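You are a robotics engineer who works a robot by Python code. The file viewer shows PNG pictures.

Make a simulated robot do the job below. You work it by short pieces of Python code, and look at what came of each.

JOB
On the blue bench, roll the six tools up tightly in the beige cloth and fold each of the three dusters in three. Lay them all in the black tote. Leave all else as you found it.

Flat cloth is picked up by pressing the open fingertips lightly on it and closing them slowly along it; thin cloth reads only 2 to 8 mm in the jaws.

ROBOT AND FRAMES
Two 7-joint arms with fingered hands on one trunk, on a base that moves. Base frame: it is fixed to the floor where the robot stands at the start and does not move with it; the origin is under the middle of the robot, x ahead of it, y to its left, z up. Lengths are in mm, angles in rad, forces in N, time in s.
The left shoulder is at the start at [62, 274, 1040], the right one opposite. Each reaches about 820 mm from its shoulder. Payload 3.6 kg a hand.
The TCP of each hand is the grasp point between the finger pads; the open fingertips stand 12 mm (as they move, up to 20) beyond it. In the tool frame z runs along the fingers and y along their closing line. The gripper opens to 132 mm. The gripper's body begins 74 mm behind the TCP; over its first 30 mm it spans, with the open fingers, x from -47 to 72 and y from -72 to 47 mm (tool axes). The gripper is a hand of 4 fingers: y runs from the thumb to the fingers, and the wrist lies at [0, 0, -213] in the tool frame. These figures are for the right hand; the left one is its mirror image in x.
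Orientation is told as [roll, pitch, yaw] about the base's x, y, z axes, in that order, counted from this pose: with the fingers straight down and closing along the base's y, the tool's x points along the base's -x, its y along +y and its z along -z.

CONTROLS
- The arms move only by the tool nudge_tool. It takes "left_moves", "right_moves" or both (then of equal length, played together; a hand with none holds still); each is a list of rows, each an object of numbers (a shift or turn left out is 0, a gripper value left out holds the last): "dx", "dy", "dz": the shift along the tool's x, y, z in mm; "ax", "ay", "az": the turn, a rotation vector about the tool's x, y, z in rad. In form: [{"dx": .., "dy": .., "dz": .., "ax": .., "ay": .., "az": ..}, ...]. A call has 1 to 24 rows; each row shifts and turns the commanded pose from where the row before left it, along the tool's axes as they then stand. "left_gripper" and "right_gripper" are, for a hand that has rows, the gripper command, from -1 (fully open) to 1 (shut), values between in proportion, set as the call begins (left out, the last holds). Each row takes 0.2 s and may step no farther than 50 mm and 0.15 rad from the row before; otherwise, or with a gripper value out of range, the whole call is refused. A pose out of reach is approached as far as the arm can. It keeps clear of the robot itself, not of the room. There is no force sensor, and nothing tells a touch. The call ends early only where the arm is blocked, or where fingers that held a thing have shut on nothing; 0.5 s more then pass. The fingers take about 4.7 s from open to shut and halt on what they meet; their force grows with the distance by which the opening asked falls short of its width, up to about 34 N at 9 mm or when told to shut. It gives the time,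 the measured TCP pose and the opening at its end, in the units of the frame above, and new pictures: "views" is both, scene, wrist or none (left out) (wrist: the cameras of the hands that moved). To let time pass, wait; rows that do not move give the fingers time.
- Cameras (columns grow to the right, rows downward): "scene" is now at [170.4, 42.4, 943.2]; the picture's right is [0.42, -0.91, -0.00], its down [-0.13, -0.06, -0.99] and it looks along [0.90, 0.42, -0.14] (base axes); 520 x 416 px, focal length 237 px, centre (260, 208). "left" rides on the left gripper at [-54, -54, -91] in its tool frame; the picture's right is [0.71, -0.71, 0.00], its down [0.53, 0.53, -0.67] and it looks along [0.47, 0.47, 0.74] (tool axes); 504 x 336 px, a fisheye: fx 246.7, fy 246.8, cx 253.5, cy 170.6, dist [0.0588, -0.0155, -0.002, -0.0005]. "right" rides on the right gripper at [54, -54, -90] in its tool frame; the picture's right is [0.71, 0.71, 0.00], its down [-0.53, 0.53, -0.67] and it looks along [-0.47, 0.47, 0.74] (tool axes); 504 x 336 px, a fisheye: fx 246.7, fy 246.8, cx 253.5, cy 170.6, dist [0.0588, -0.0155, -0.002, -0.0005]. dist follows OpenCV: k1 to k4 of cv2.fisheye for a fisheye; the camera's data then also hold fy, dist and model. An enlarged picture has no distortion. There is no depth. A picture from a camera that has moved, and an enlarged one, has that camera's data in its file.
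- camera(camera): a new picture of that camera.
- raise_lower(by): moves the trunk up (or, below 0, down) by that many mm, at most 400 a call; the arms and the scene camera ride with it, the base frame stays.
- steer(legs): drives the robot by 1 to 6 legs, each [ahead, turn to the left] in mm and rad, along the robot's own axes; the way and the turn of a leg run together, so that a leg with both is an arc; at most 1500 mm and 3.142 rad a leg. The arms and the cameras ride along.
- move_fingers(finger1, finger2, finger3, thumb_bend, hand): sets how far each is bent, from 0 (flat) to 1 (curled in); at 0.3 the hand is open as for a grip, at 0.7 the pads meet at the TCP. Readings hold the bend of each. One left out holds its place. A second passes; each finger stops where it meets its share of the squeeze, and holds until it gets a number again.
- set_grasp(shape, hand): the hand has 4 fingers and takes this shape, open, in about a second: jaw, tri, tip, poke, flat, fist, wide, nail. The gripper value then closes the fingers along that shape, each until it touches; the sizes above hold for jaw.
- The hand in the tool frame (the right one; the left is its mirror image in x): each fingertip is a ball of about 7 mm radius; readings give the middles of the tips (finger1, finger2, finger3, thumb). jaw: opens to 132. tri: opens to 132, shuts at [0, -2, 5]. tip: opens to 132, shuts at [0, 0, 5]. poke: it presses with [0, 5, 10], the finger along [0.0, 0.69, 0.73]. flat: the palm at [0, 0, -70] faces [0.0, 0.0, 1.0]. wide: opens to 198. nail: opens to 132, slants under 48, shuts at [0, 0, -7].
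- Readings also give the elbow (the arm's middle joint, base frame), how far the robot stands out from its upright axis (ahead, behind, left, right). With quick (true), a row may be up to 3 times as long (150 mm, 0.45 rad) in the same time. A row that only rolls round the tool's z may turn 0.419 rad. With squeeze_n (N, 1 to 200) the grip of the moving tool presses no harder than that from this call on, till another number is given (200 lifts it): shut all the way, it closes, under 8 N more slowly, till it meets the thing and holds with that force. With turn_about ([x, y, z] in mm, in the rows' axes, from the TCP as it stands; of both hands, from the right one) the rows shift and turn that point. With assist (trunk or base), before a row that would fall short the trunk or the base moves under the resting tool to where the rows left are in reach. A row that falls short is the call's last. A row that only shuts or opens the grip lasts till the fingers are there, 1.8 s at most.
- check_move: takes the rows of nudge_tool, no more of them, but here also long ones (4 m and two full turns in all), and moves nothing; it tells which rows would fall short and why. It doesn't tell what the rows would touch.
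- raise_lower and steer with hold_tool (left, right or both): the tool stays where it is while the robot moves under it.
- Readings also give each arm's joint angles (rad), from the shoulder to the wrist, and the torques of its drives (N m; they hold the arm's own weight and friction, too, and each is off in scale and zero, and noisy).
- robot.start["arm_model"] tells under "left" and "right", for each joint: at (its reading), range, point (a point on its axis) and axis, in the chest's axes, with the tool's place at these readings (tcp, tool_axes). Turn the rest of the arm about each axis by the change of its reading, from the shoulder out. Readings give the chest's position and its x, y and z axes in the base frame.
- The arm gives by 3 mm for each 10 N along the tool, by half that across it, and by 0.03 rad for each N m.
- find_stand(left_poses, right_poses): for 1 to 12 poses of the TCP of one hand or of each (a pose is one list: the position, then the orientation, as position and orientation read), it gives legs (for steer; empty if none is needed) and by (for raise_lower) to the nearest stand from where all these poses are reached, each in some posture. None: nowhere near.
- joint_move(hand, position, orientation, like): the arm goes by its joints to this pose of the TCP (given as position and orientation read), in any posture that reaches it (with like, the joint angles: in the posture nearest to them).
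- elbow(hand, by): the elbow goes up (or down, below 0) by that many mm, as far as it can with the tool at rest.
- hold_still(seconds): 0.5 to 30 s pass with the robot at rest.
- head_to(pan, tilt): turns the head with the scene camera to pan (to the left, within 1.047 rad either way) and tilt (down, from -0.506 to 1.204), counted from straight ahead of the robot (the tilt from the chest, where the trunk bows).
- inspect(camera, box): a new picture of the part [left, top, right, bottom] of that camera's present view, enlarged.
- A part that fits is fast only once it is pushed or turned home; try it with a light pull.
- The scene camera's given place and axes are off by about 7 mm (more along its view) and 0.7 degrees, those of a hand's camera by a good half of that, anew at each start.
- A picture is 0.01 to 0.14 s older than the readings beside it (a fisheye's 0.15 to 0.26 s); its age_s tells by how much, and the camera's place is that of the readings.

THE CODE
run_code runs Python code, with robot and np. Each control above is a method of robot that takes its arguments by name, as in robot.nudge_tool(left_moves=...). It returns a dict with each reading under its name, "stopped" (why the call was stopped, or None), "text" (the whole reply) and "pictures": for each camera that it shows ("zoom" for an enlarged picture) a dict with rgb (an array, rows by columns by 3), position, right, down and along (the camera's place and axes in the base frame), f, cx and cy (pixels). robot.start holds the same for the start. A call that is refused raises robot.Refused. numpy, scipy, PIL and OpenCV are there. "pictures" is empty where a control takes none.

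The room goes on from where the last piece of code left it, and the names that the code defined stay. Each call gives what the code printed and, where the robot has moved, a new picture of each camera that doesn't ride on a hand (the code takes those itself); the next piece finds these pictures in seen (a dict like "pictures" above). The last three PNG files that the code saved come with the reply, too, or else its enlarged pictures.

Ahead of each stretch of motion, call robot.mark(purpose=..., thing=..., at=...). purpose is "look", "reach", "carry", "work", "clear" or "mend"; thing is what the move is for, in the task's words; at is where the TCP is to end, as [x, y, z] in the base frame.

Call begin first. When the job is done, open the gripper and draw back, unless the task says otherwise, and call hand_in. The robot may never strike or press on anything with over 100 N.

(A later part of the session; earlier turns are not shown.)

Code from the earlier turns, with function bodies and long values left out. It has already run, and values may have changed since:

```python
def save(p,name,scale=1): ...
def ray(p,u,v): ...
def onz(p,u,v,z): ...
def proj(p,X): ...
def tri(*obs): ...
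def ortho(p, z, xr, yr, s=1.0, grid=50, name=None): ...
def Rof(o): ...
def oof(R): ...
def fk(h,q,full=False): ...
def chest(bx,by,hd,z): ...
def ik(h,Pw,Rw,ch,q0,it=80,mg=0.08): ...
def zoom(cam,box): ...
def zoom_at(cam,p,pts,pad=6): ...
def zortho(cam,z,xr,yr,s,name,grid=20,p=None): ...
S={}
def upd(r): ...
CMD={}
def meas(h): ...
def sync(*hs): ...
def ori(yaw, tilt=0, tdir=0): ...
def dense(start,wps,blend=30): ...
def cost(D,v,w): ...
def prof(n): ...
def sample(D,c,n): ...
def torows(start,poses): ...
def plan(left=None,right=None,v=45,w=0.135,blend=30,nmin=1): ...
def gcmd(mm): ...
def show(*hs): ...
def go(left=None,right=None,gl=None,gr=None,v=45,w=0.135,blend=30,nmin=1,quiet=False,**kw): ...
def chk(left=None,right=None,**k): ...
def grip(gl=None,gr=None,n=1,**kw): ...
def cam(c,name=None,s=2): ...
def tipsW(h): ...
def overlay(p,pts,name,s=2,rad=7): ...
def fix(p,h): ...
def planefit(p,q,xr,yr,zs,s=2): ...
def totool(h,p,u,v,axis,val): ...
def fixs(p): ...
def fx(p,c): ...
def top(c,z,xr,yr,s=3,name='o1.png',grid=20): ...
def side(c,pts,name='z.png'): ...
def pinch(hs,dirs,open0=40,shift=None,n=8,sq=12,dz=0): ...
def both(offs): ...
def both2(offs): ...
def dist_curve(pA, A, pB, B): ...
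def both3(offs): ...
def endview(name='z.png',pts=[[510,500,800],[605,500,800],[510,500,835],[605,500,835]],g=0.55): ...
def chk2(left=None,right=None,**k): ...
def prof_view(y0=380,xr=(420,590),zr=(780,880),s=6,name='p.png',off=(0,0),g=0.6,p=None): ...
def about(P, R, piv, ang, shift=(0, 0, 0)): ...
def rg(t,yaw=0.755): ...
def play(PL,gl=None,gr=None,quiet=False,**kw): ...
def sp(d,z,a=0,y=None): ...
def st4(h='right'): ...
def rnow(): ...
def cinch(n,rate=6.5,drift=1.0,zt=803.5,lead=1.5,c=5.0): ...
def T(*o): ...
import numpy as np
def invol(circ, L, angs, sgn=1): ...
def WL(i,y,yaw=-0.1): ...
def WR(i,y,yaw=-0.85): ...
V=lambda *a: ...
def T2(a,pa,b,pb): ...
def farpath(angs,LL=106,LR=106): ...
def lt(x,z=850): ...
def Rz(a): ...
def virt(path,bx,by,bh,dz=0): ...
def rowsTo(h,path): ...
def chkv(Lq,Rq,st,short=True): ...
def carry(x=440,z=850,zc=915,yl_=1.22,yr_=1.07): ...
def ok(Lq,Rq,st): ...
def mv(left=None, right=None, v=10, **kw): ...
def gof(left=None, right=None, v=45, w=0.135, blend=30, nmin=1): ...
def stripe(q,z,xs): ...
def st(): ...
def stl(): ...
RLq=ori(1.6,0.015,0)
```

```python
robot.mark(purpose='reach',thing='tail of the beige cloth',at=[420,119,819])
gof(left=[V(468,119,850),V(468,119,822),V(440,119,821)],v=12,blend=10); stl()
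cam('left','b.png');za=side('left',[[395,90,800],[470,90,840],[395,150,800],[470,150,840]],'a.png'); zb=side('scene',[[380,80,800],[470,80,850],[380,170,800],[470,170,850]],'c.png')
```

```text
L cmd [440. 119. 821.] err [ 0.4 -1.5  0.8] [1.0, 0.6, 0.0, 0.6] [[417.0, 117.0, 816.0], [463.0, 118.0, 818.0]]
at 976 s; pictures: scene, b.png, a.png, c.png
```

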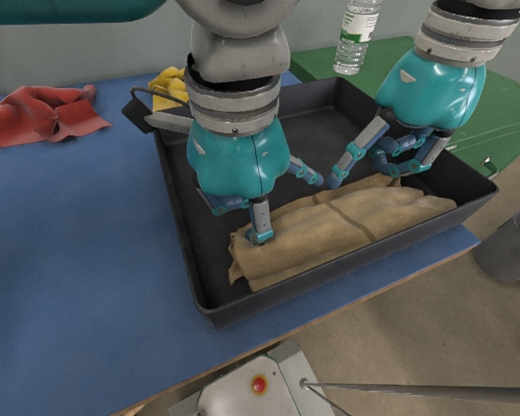

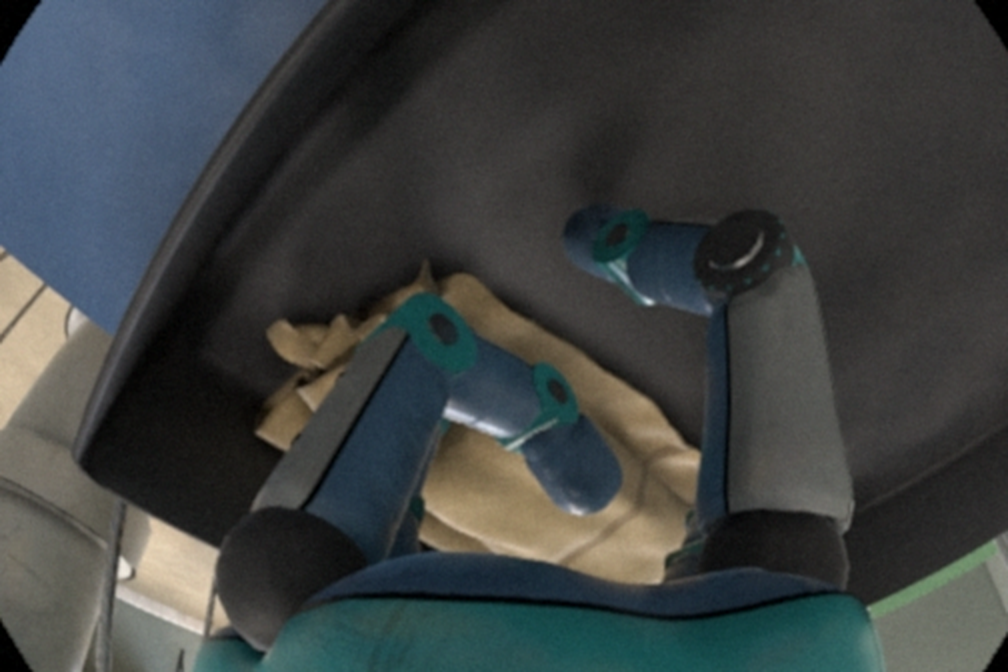

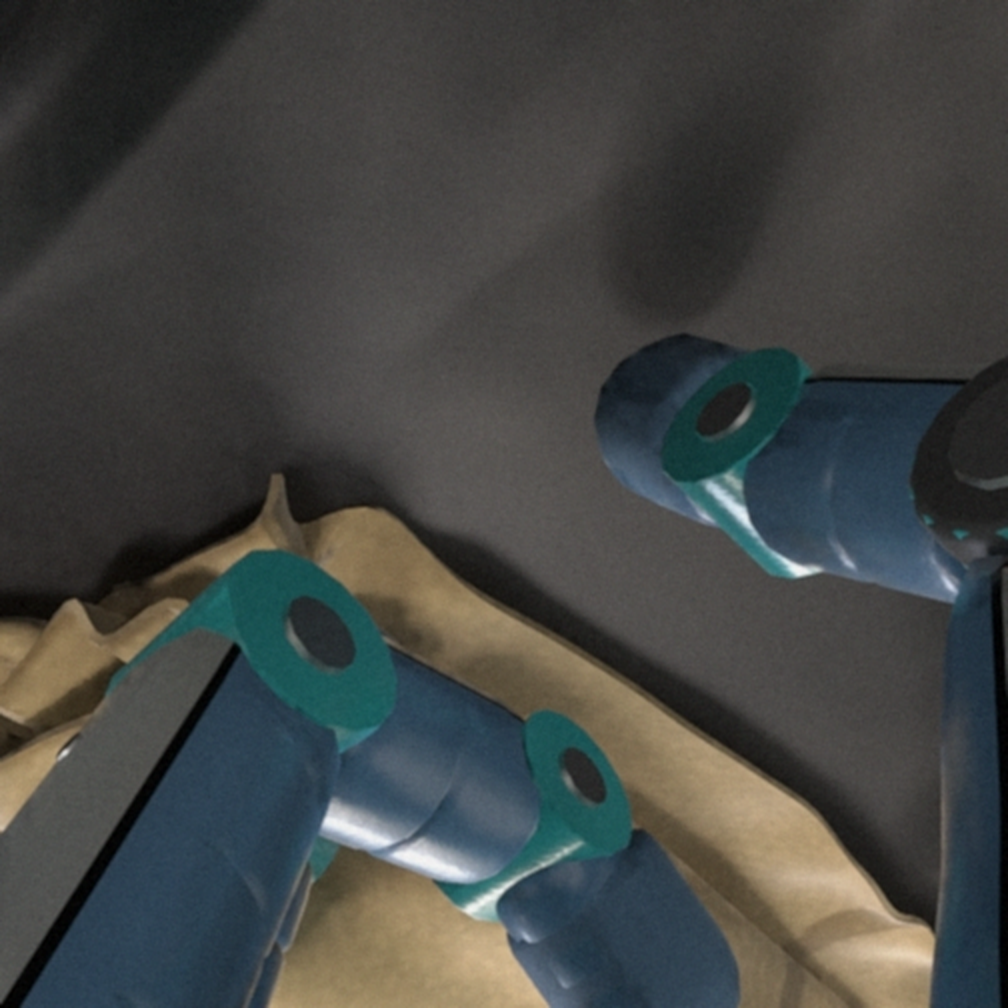

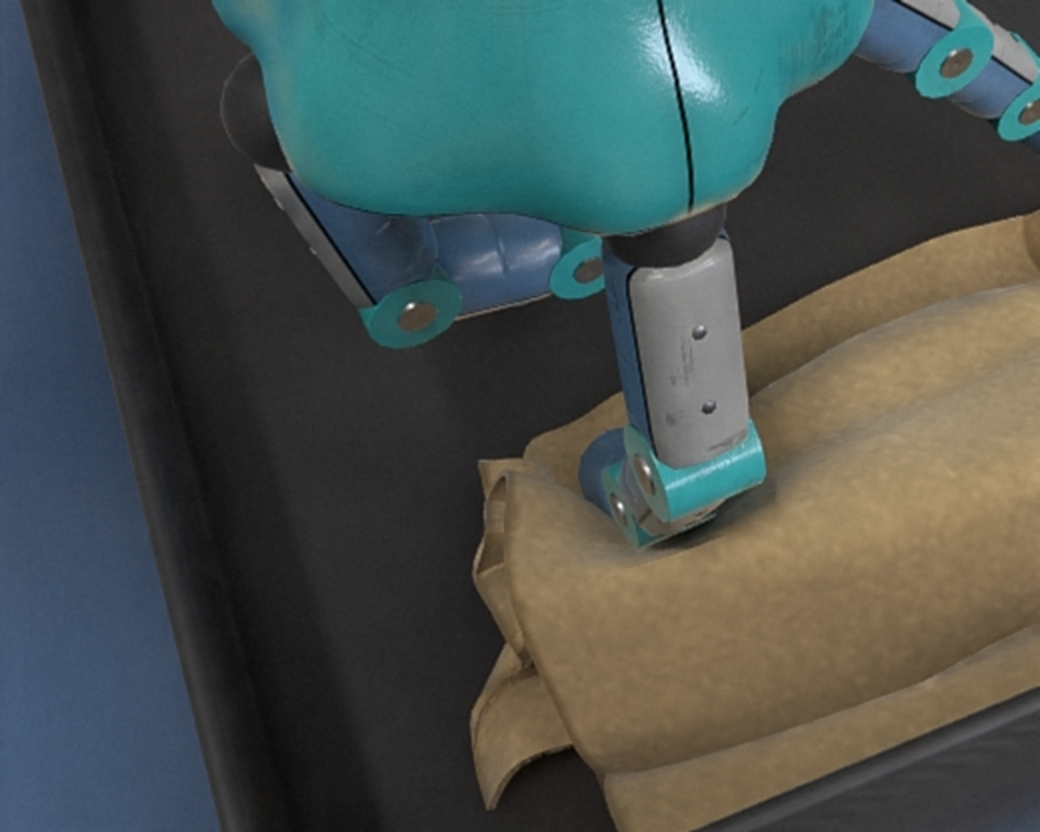

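```python
gof(left=[V(430,120,818),V(418,120,817)],v=5,blend=3); stl()
for z in (814.5,812.5):
    if meas('left')[0][2]-CMD['left'][0][2]>1.7: break
    mv(left=V(418,120,z)); stl()
print(np.array(S['left_fingertips']).round(1))
cam('left','b.png');za=side('left',[[385,90,800],[460,90,840],[385,150,800],[460,150,840]],'a.png'); zb=side('scene',[[360,80,800],[450,80,850],[360,170,800],[450,170,850]],'c.png')
```

```text
L cmd [418. 120. 817.] err [ 0.4 -1.6  0.9] [1.0, 0.62, 0.0, 0.6] [[398.0, 117.0, 814.0], [441.0, 119.0, 814.0]]
L cmd [418.  120.  814.5] err [-0.4 -1.5  2.4] [1.0, 0.63, 0.0, 0.6] [[399.0, 117.0, 812.0], [441.0, 119.0, 813.0]]
[[ 16.6   0.1 -38.7]
 [  0.5  19.    4.4]
 [ 98.   -0.2 -11.8]
 [  0.2 -22.9   3.9]]
at 978 s; pictures: scene, b.png, a.png, c.png
```

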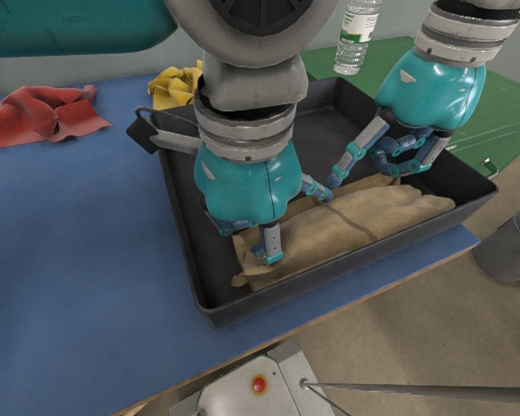

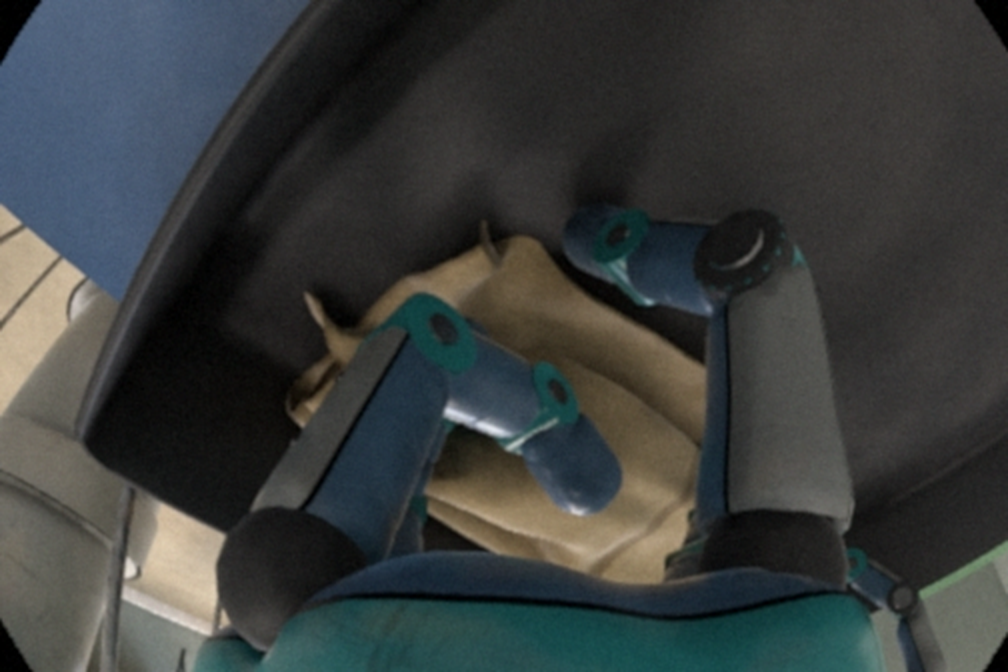

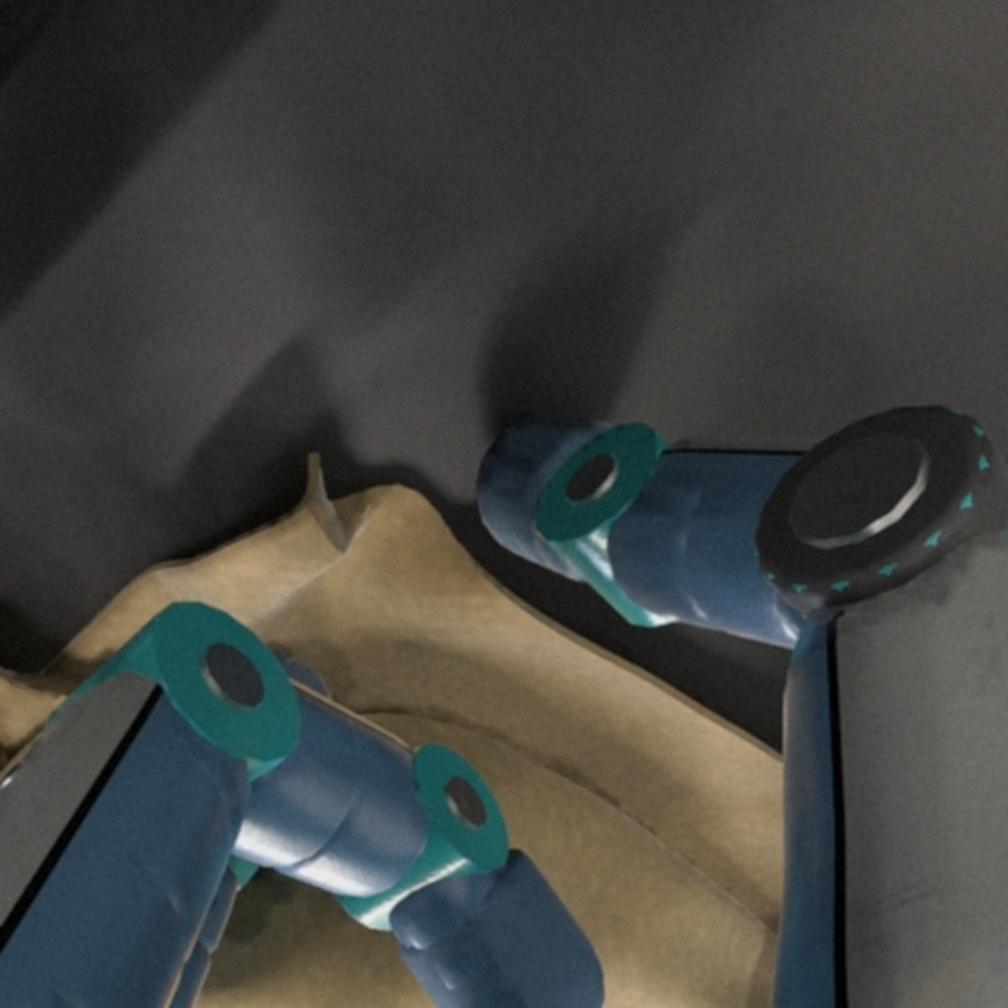

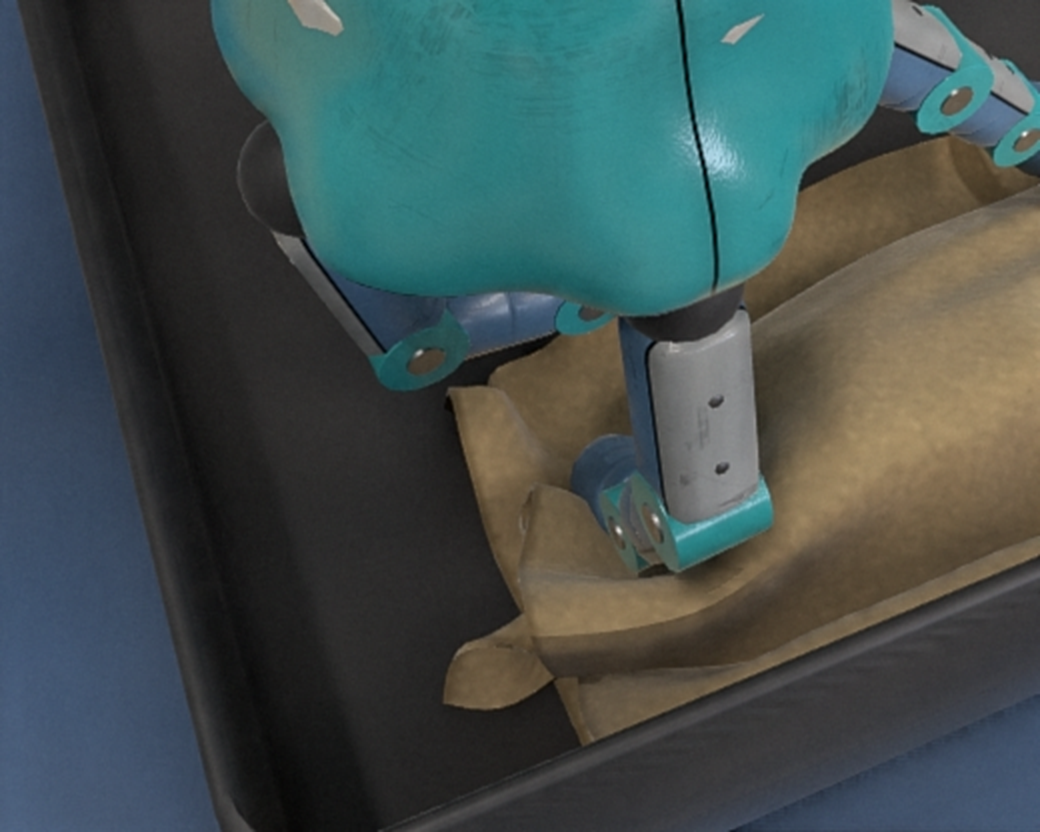

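```python
upd(robot.move_fingers(finger2=0.76,thumb_bend=0.76,hand='left')); stl(); print(np.array(S['left_fingertips']).round(1))
za=side('left',[[385,90,800],[460,90,840],[385,150,800],[460,150,840]],'a.png'); zb=side('scene',[[360,80,800],[450,80,850],[360,170,800],[450,170,850]],'c.png')
```

```text
L cmd [418.  120.  814.5] err [ 0.  -2.2  3. ] [1.0, 0.68, 0.0, 0.82] [[407.0, 117.0, 813.0], [414.0, 117.0, 818.0]]
[[ 16.6   0.1 -38.7]
 [  0.   10.9   4.1]
 [ 98.   -0.2 -11.8]
 [  0.2   4.   -0.6]]
at 980 s; pictures: scene, a.png, c.png
```

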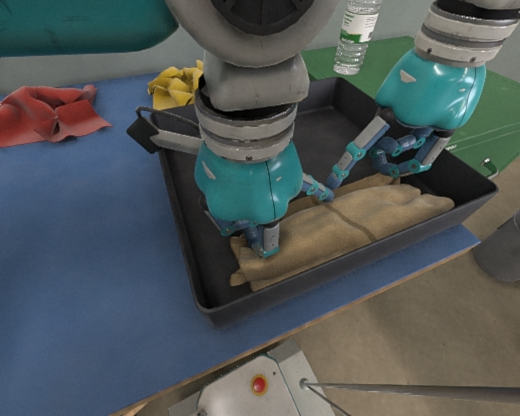

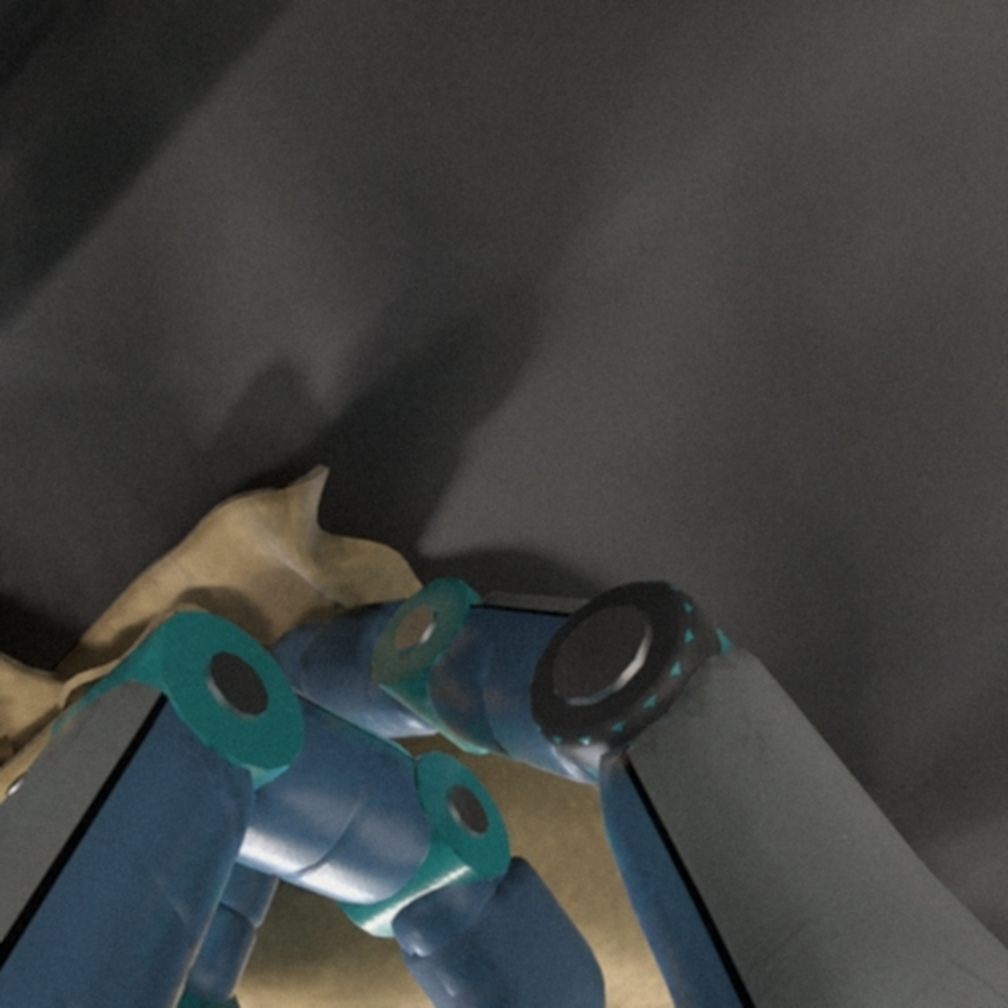

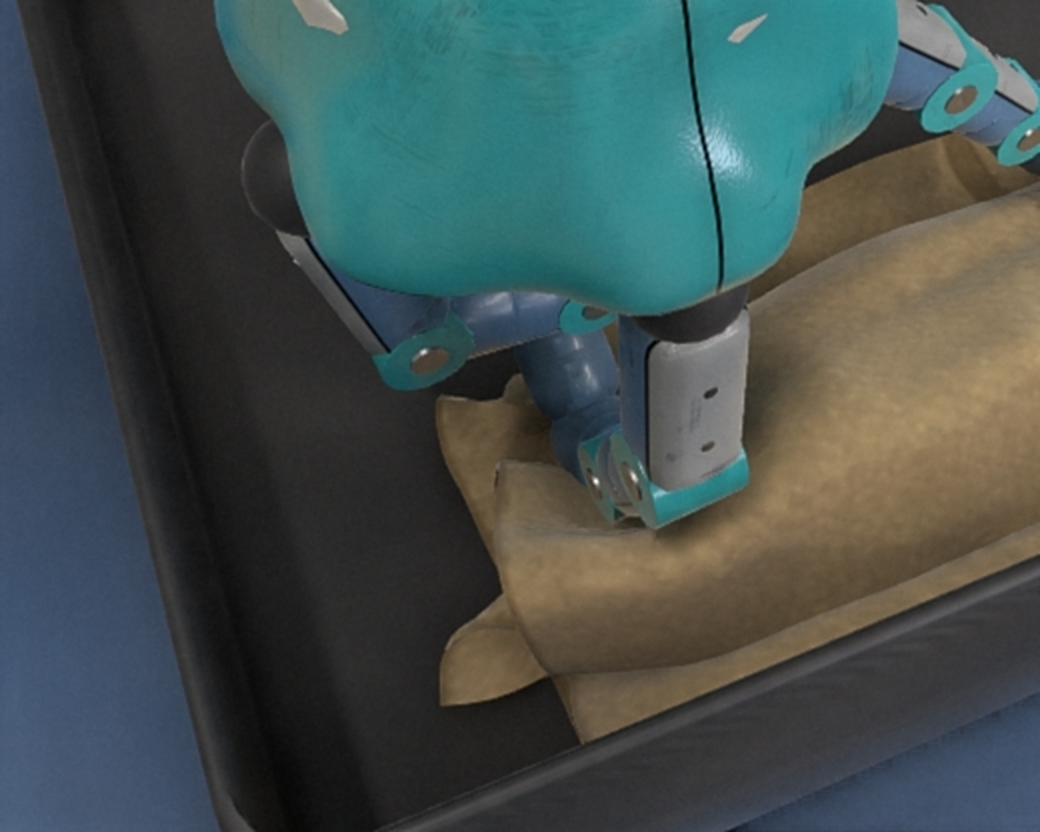

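```python
robot.mark(purpose='mend',thing='tail of the beige cloth',at=[419,120,814])
mv(left=V(420,120,820))
upd(robot.move_fingers(finger2=0.6,thumb_bend=0.6,hand='left'))
RLq=ori(1.6,0.06,np.pi)
gof(left=[(V(419,121,818),RLq),V(419,121,814.5)],v=4,blend=1,nmin=4); stl(); print(np.array(S['left_fingertips']).round(1))
za=side('left',[[385,90,800],[460,90,840],[385,150,800],[460,150,840]],'a.png'); zb=side('scene',[[360,80,800],[450,80,850],[360,170,800],[450,170,850]],'c.png')
```

```text
L cmd [419.  121.  814.5] err [ 1.2 -1.9  4. ] [1.0, 0.6, 0.0, 0.6] [[397.0, 118.0, 815.0], [442.0, 120.0, 812.0]]
[[ 16.6   0.1 -38.7]
 [  0.   22.9   4.9]
 [ 98.   -0.2 -11.8]
 [ -0.1 -21.8   5. ]]
at 983 s; pictures: scene, a.png, c.png
```

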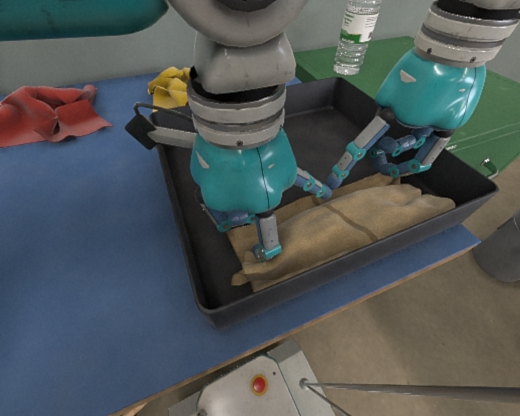

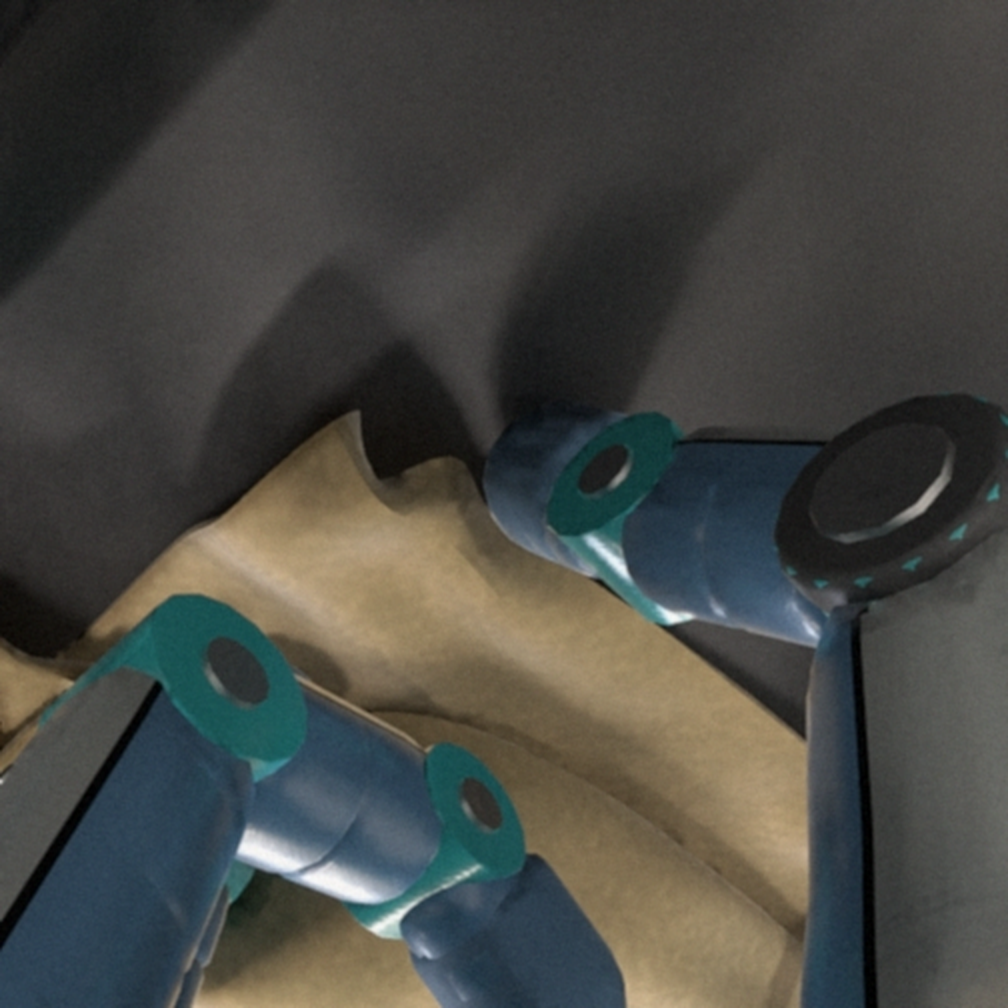

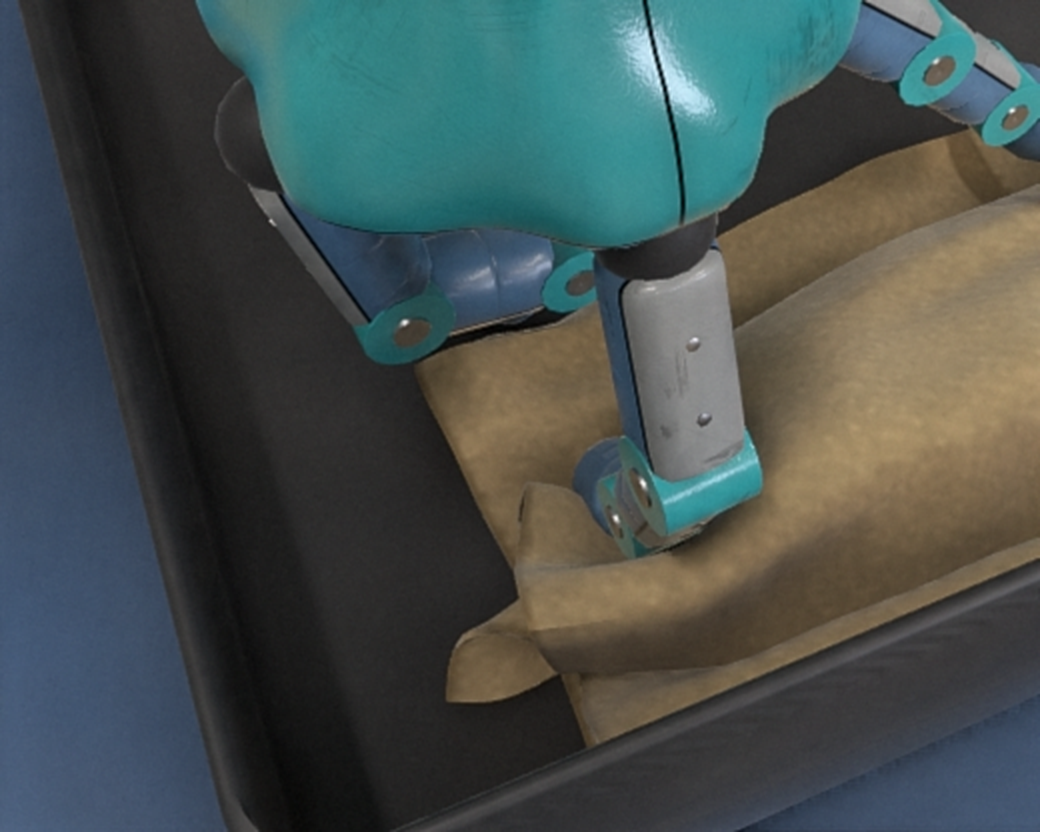

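```python
RLq=ori(1.5,0.04,np.pi)
gof(left=[V(422,122,822),(V(425,130,821),RLq)],v=5,blend=2)
upd(robot.move_fingers(finger2=0.575,thumb_bend=0.575,hand='left'))
mv(left=V(423,130,816)); stl()
if meas('left')[0][2]-816<1.5: mv(left=V(423,130,814)); stl()
print(np.array(S['left_fingertips']).round(1))
za=side('left',[[385,90,800],[460,90,840],[385,160,800],[460,160,840]],'a.png'); zb=side('scene',[[360,80,800],[450,80,850],[360,190,800],[450,190,850]],'c.png')
```

```text
L cmd [423. 130. 816.] err [ 1.3 -2.2  2.6] [1.0, 0.57, 0.0, 0.57] [[396.0, 130.0, 814.0], [452.0, 126.0, 812.0]]
[[ 16.6   0.1 -38.7]
 [ -0.3  28.3   5.3]
 [ 98.   -0.2 -11.8]
 [ -0.5 -28.    5.2]]
at 986 s; pictures: scene, a.png, c.png
```

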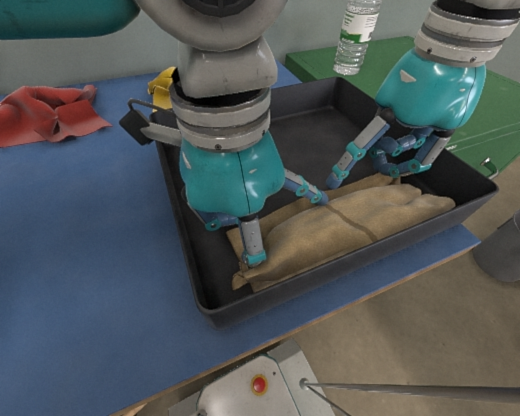

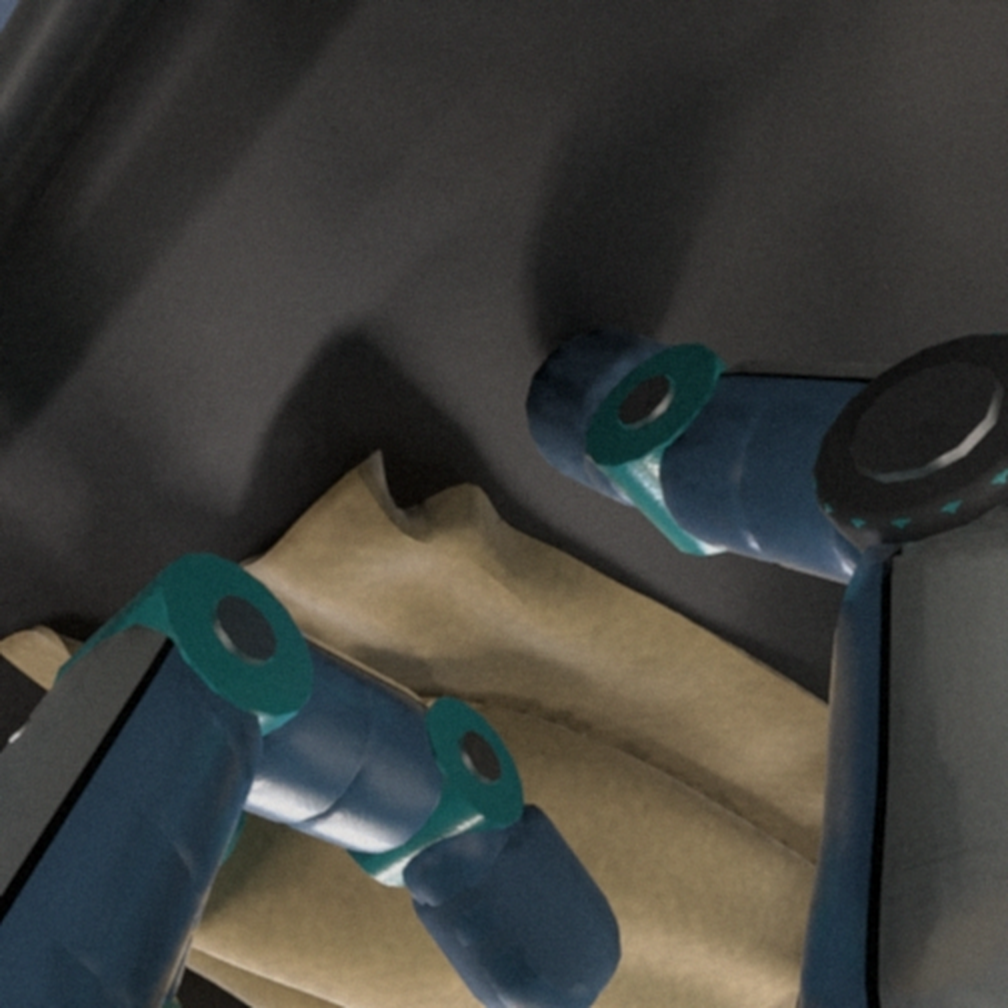

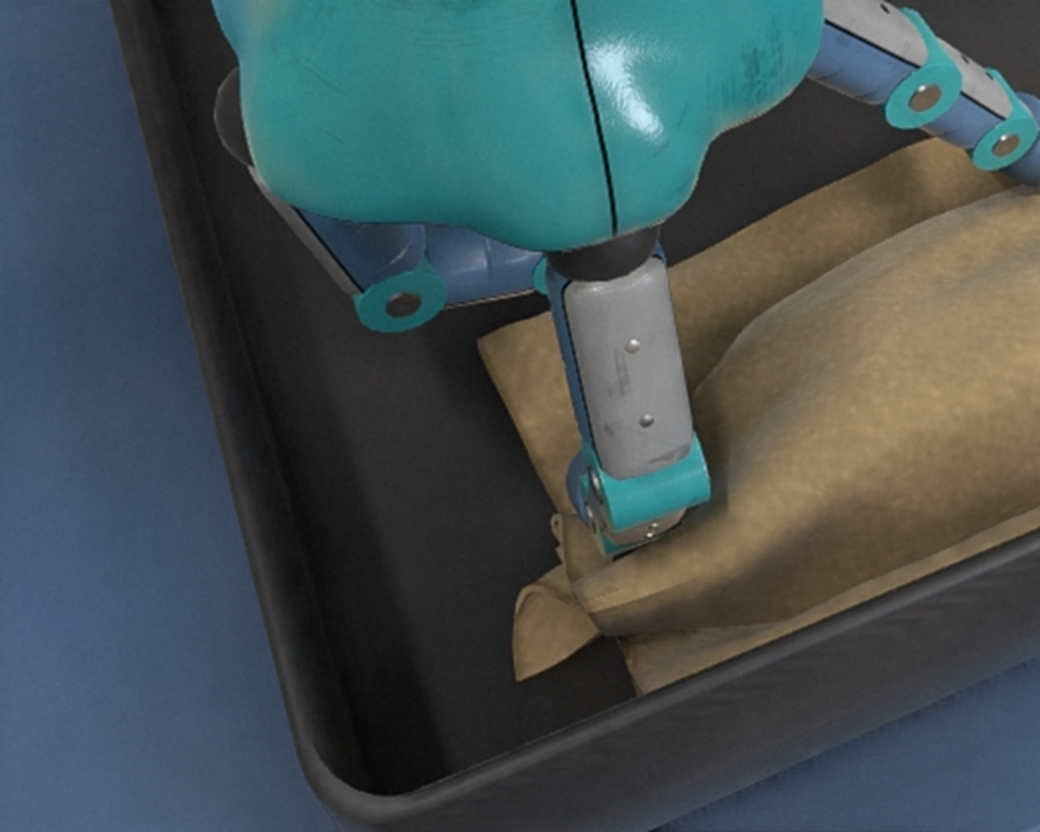

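```python
RLq=ori(1.5,0.02,np.pi)
mv(left=(V(418.5,130,816),RLq)); stl()
upd(robot.move_fingers(finger2=0.72,thumb_bend=0.71,hand='left')); stl(); print(np.array(S['left_fingertips']).round(1))
za=side('left',[[385,90,800],[460,90,840],[385,160,800],[460,160,840]],'a.png'); zb=side('scene',[[360,80,800],[450,80,850],[360,190,800],[450,190,850]],'c.png')
```

```text
L cmd [418.5 130.  816. ] err [ 0.7 -1.6  2. ] [1.0, 0.58, 0.0, 0.57] [[393.0, 130.0, 813.0], [445.0, 125.0, 813.0]]
L cmd [418.5 130.  816. ] err [-2.5 -1.5  3. ] [1.0, 0.67, 0.0, 0.75] [[406.0, 130.0, 813.0], [420.0, 128.0, 815.0]]
[[ 16.6   0.1 -38.7]
 [ -0.6  10.    6. ]
 [ 98.   -0.2 -11.8]
 [ -0.1  -4.    3.8]]
at 988 s; pictures: scene, a.png, c.png
```

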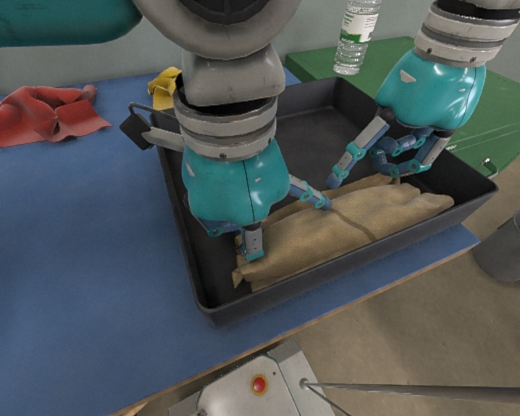

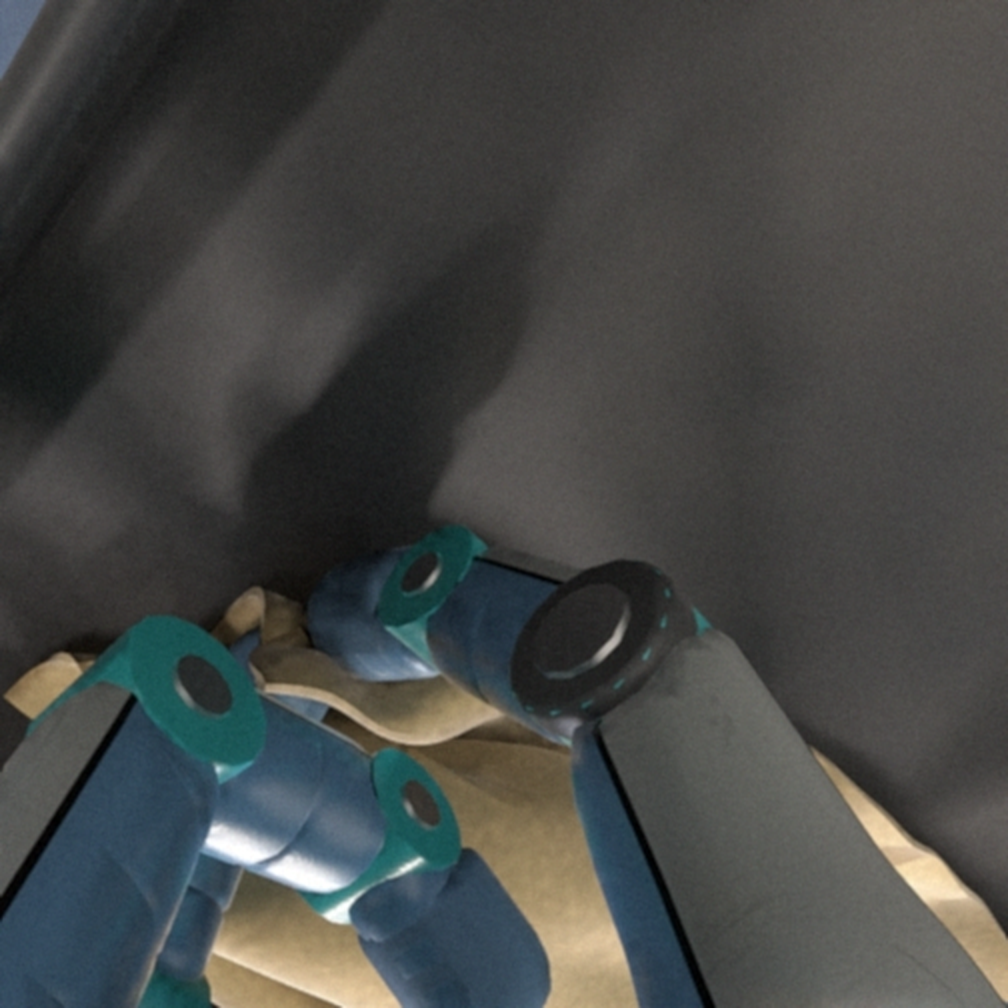

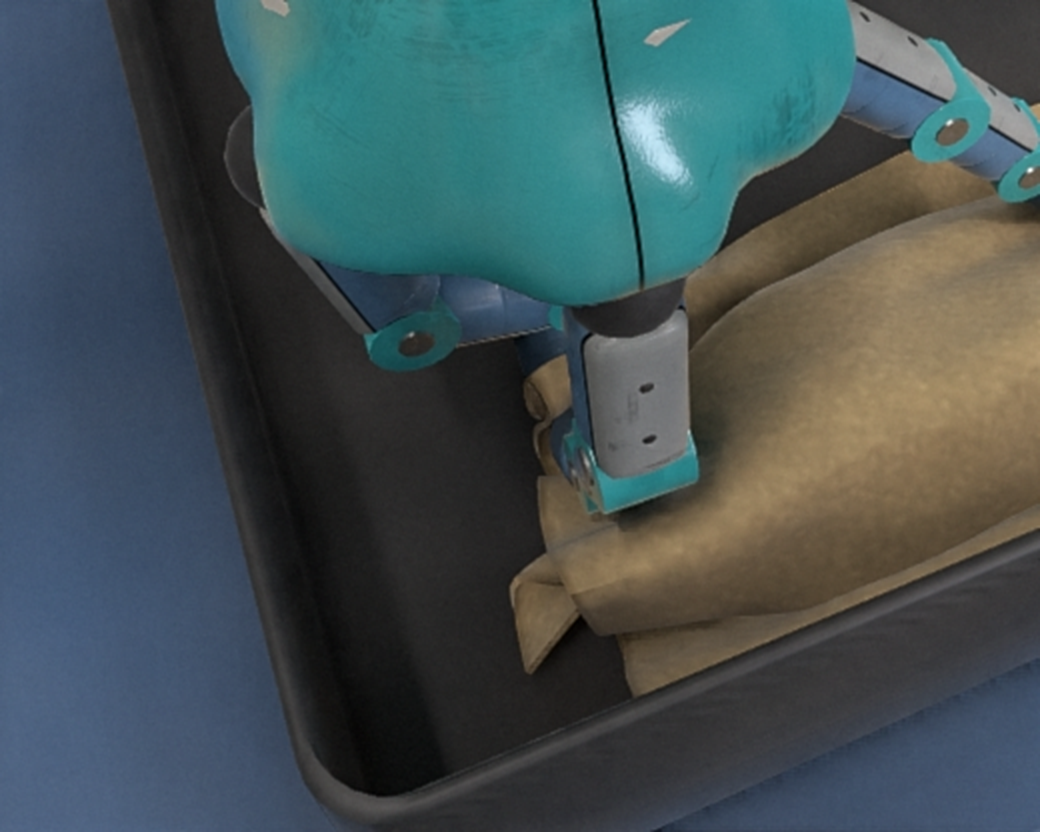

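```python
mv(left=V(417,130,819))
upd(robot.move_fingers(finger2=0.77,hand='left')); stl(); print(np.array(S['left_fingertips']).round(1))
robot.mark(purpose='work',thing='tail of the beige cloth',at=[455,128,845])
gof(left=[V(428,129,834),V(455,128,845)],right=[V(428,-74,835),V(452,-74,841)],v=7,blend=5); stl(); st()
cam('left','a.png');cam('right','b.png');side('scene',[[340,160,800],[500,160,860],[340,-110,800],[500,-110,860]],'c.png')
```

```text
L cmd [417. 130. 819.] err [ 0.4 -1.2  0.2] [1.0, 0.7, 0.0, 0.72] [[409.0, 130.0, 815.0], [422.0, 128.0, 815.0]]
[[ 16.6   0.1 -38.7]
 [ -0.3   8.5   4.6]
 [ 98.   -0.2 -11.8]
 [  0.1  -4.7   3.7]]
L cmd [455. 128. 845.] err [ 0.2 -1.1  0.2] [1.0, 0.7, 0.0, 0.72] [[447.0, 128.0, 841.0], [460.0, 126.0, 841.0]]
cmd [452. -74. 841.] err [-1.3 -0.6  0.4] [1.0, 0.73, 0.3, 0.71] [[448.0, -74.0, 841.0], [456.0, -75.0, 837.0]]
at 992 s; pictures: scene, a.png, b.png, c.png
```

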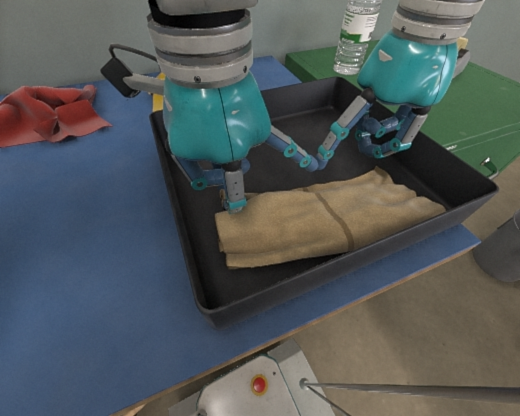

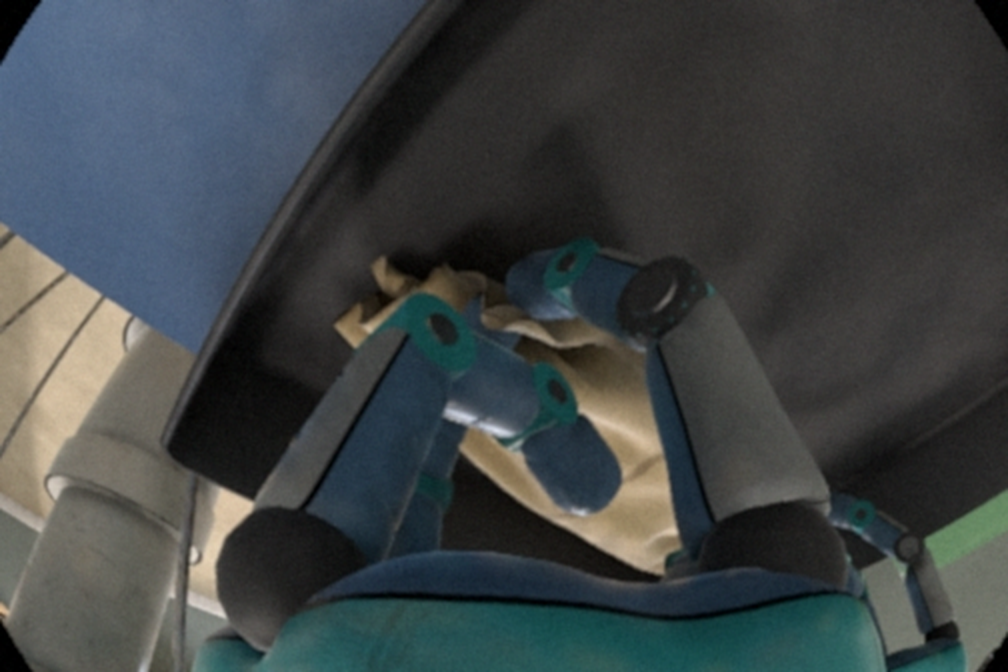

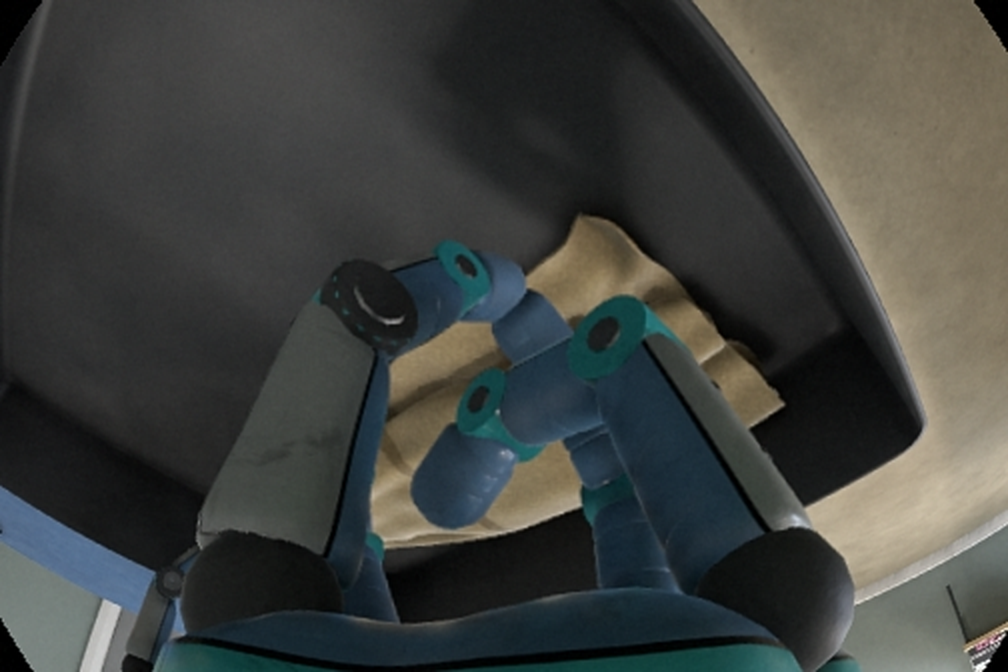

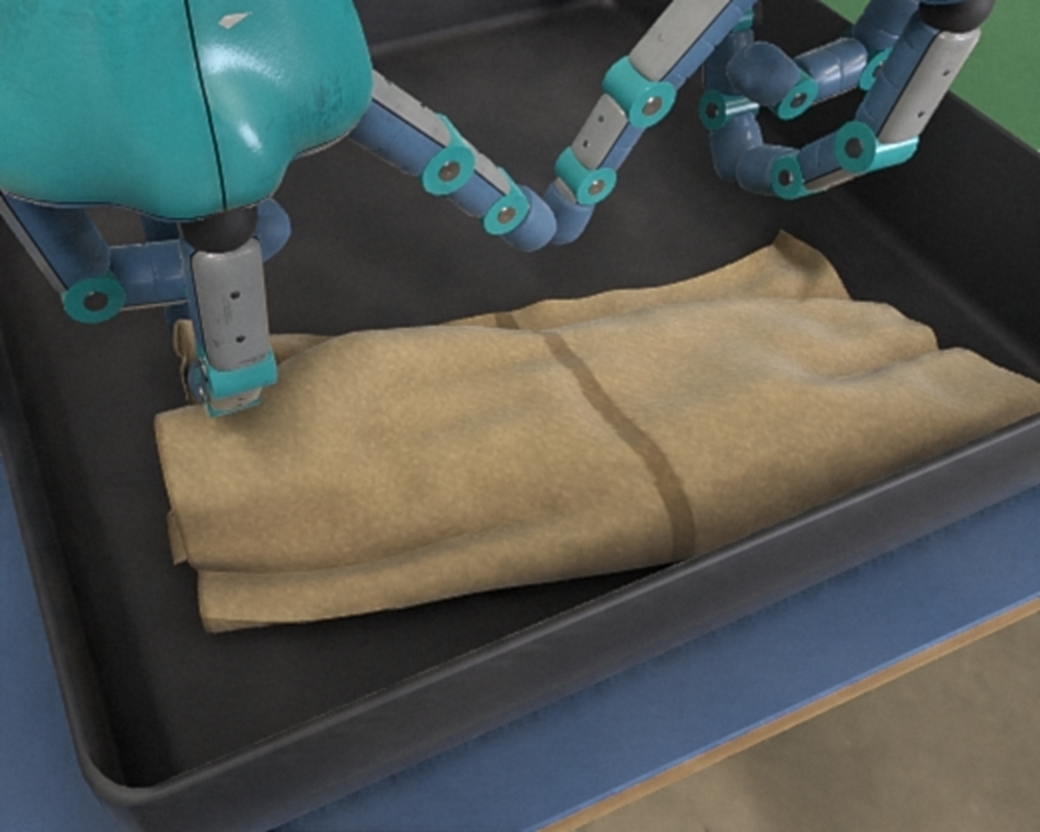

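```python
robot.mark(purpose='mend',thing='tail of the beige cloth',at=[412,-80,815])
upd(robot.move_fingers(finger2=0.57,thumb_bend=0.57,finger3=0.1,hand='right'))
top('right',804,(340,480),(-140,60),4.5,'a.png',10)
top('scene',806,(320,480),(-140,180),3,'b.png',10)
za=side('left',[[425,90,820],[490,90,860],[425,160,820],[490,160,860]],'c.png')
```

```text
at 993 s; pictures: scene, a.png, b.png, c.png
```

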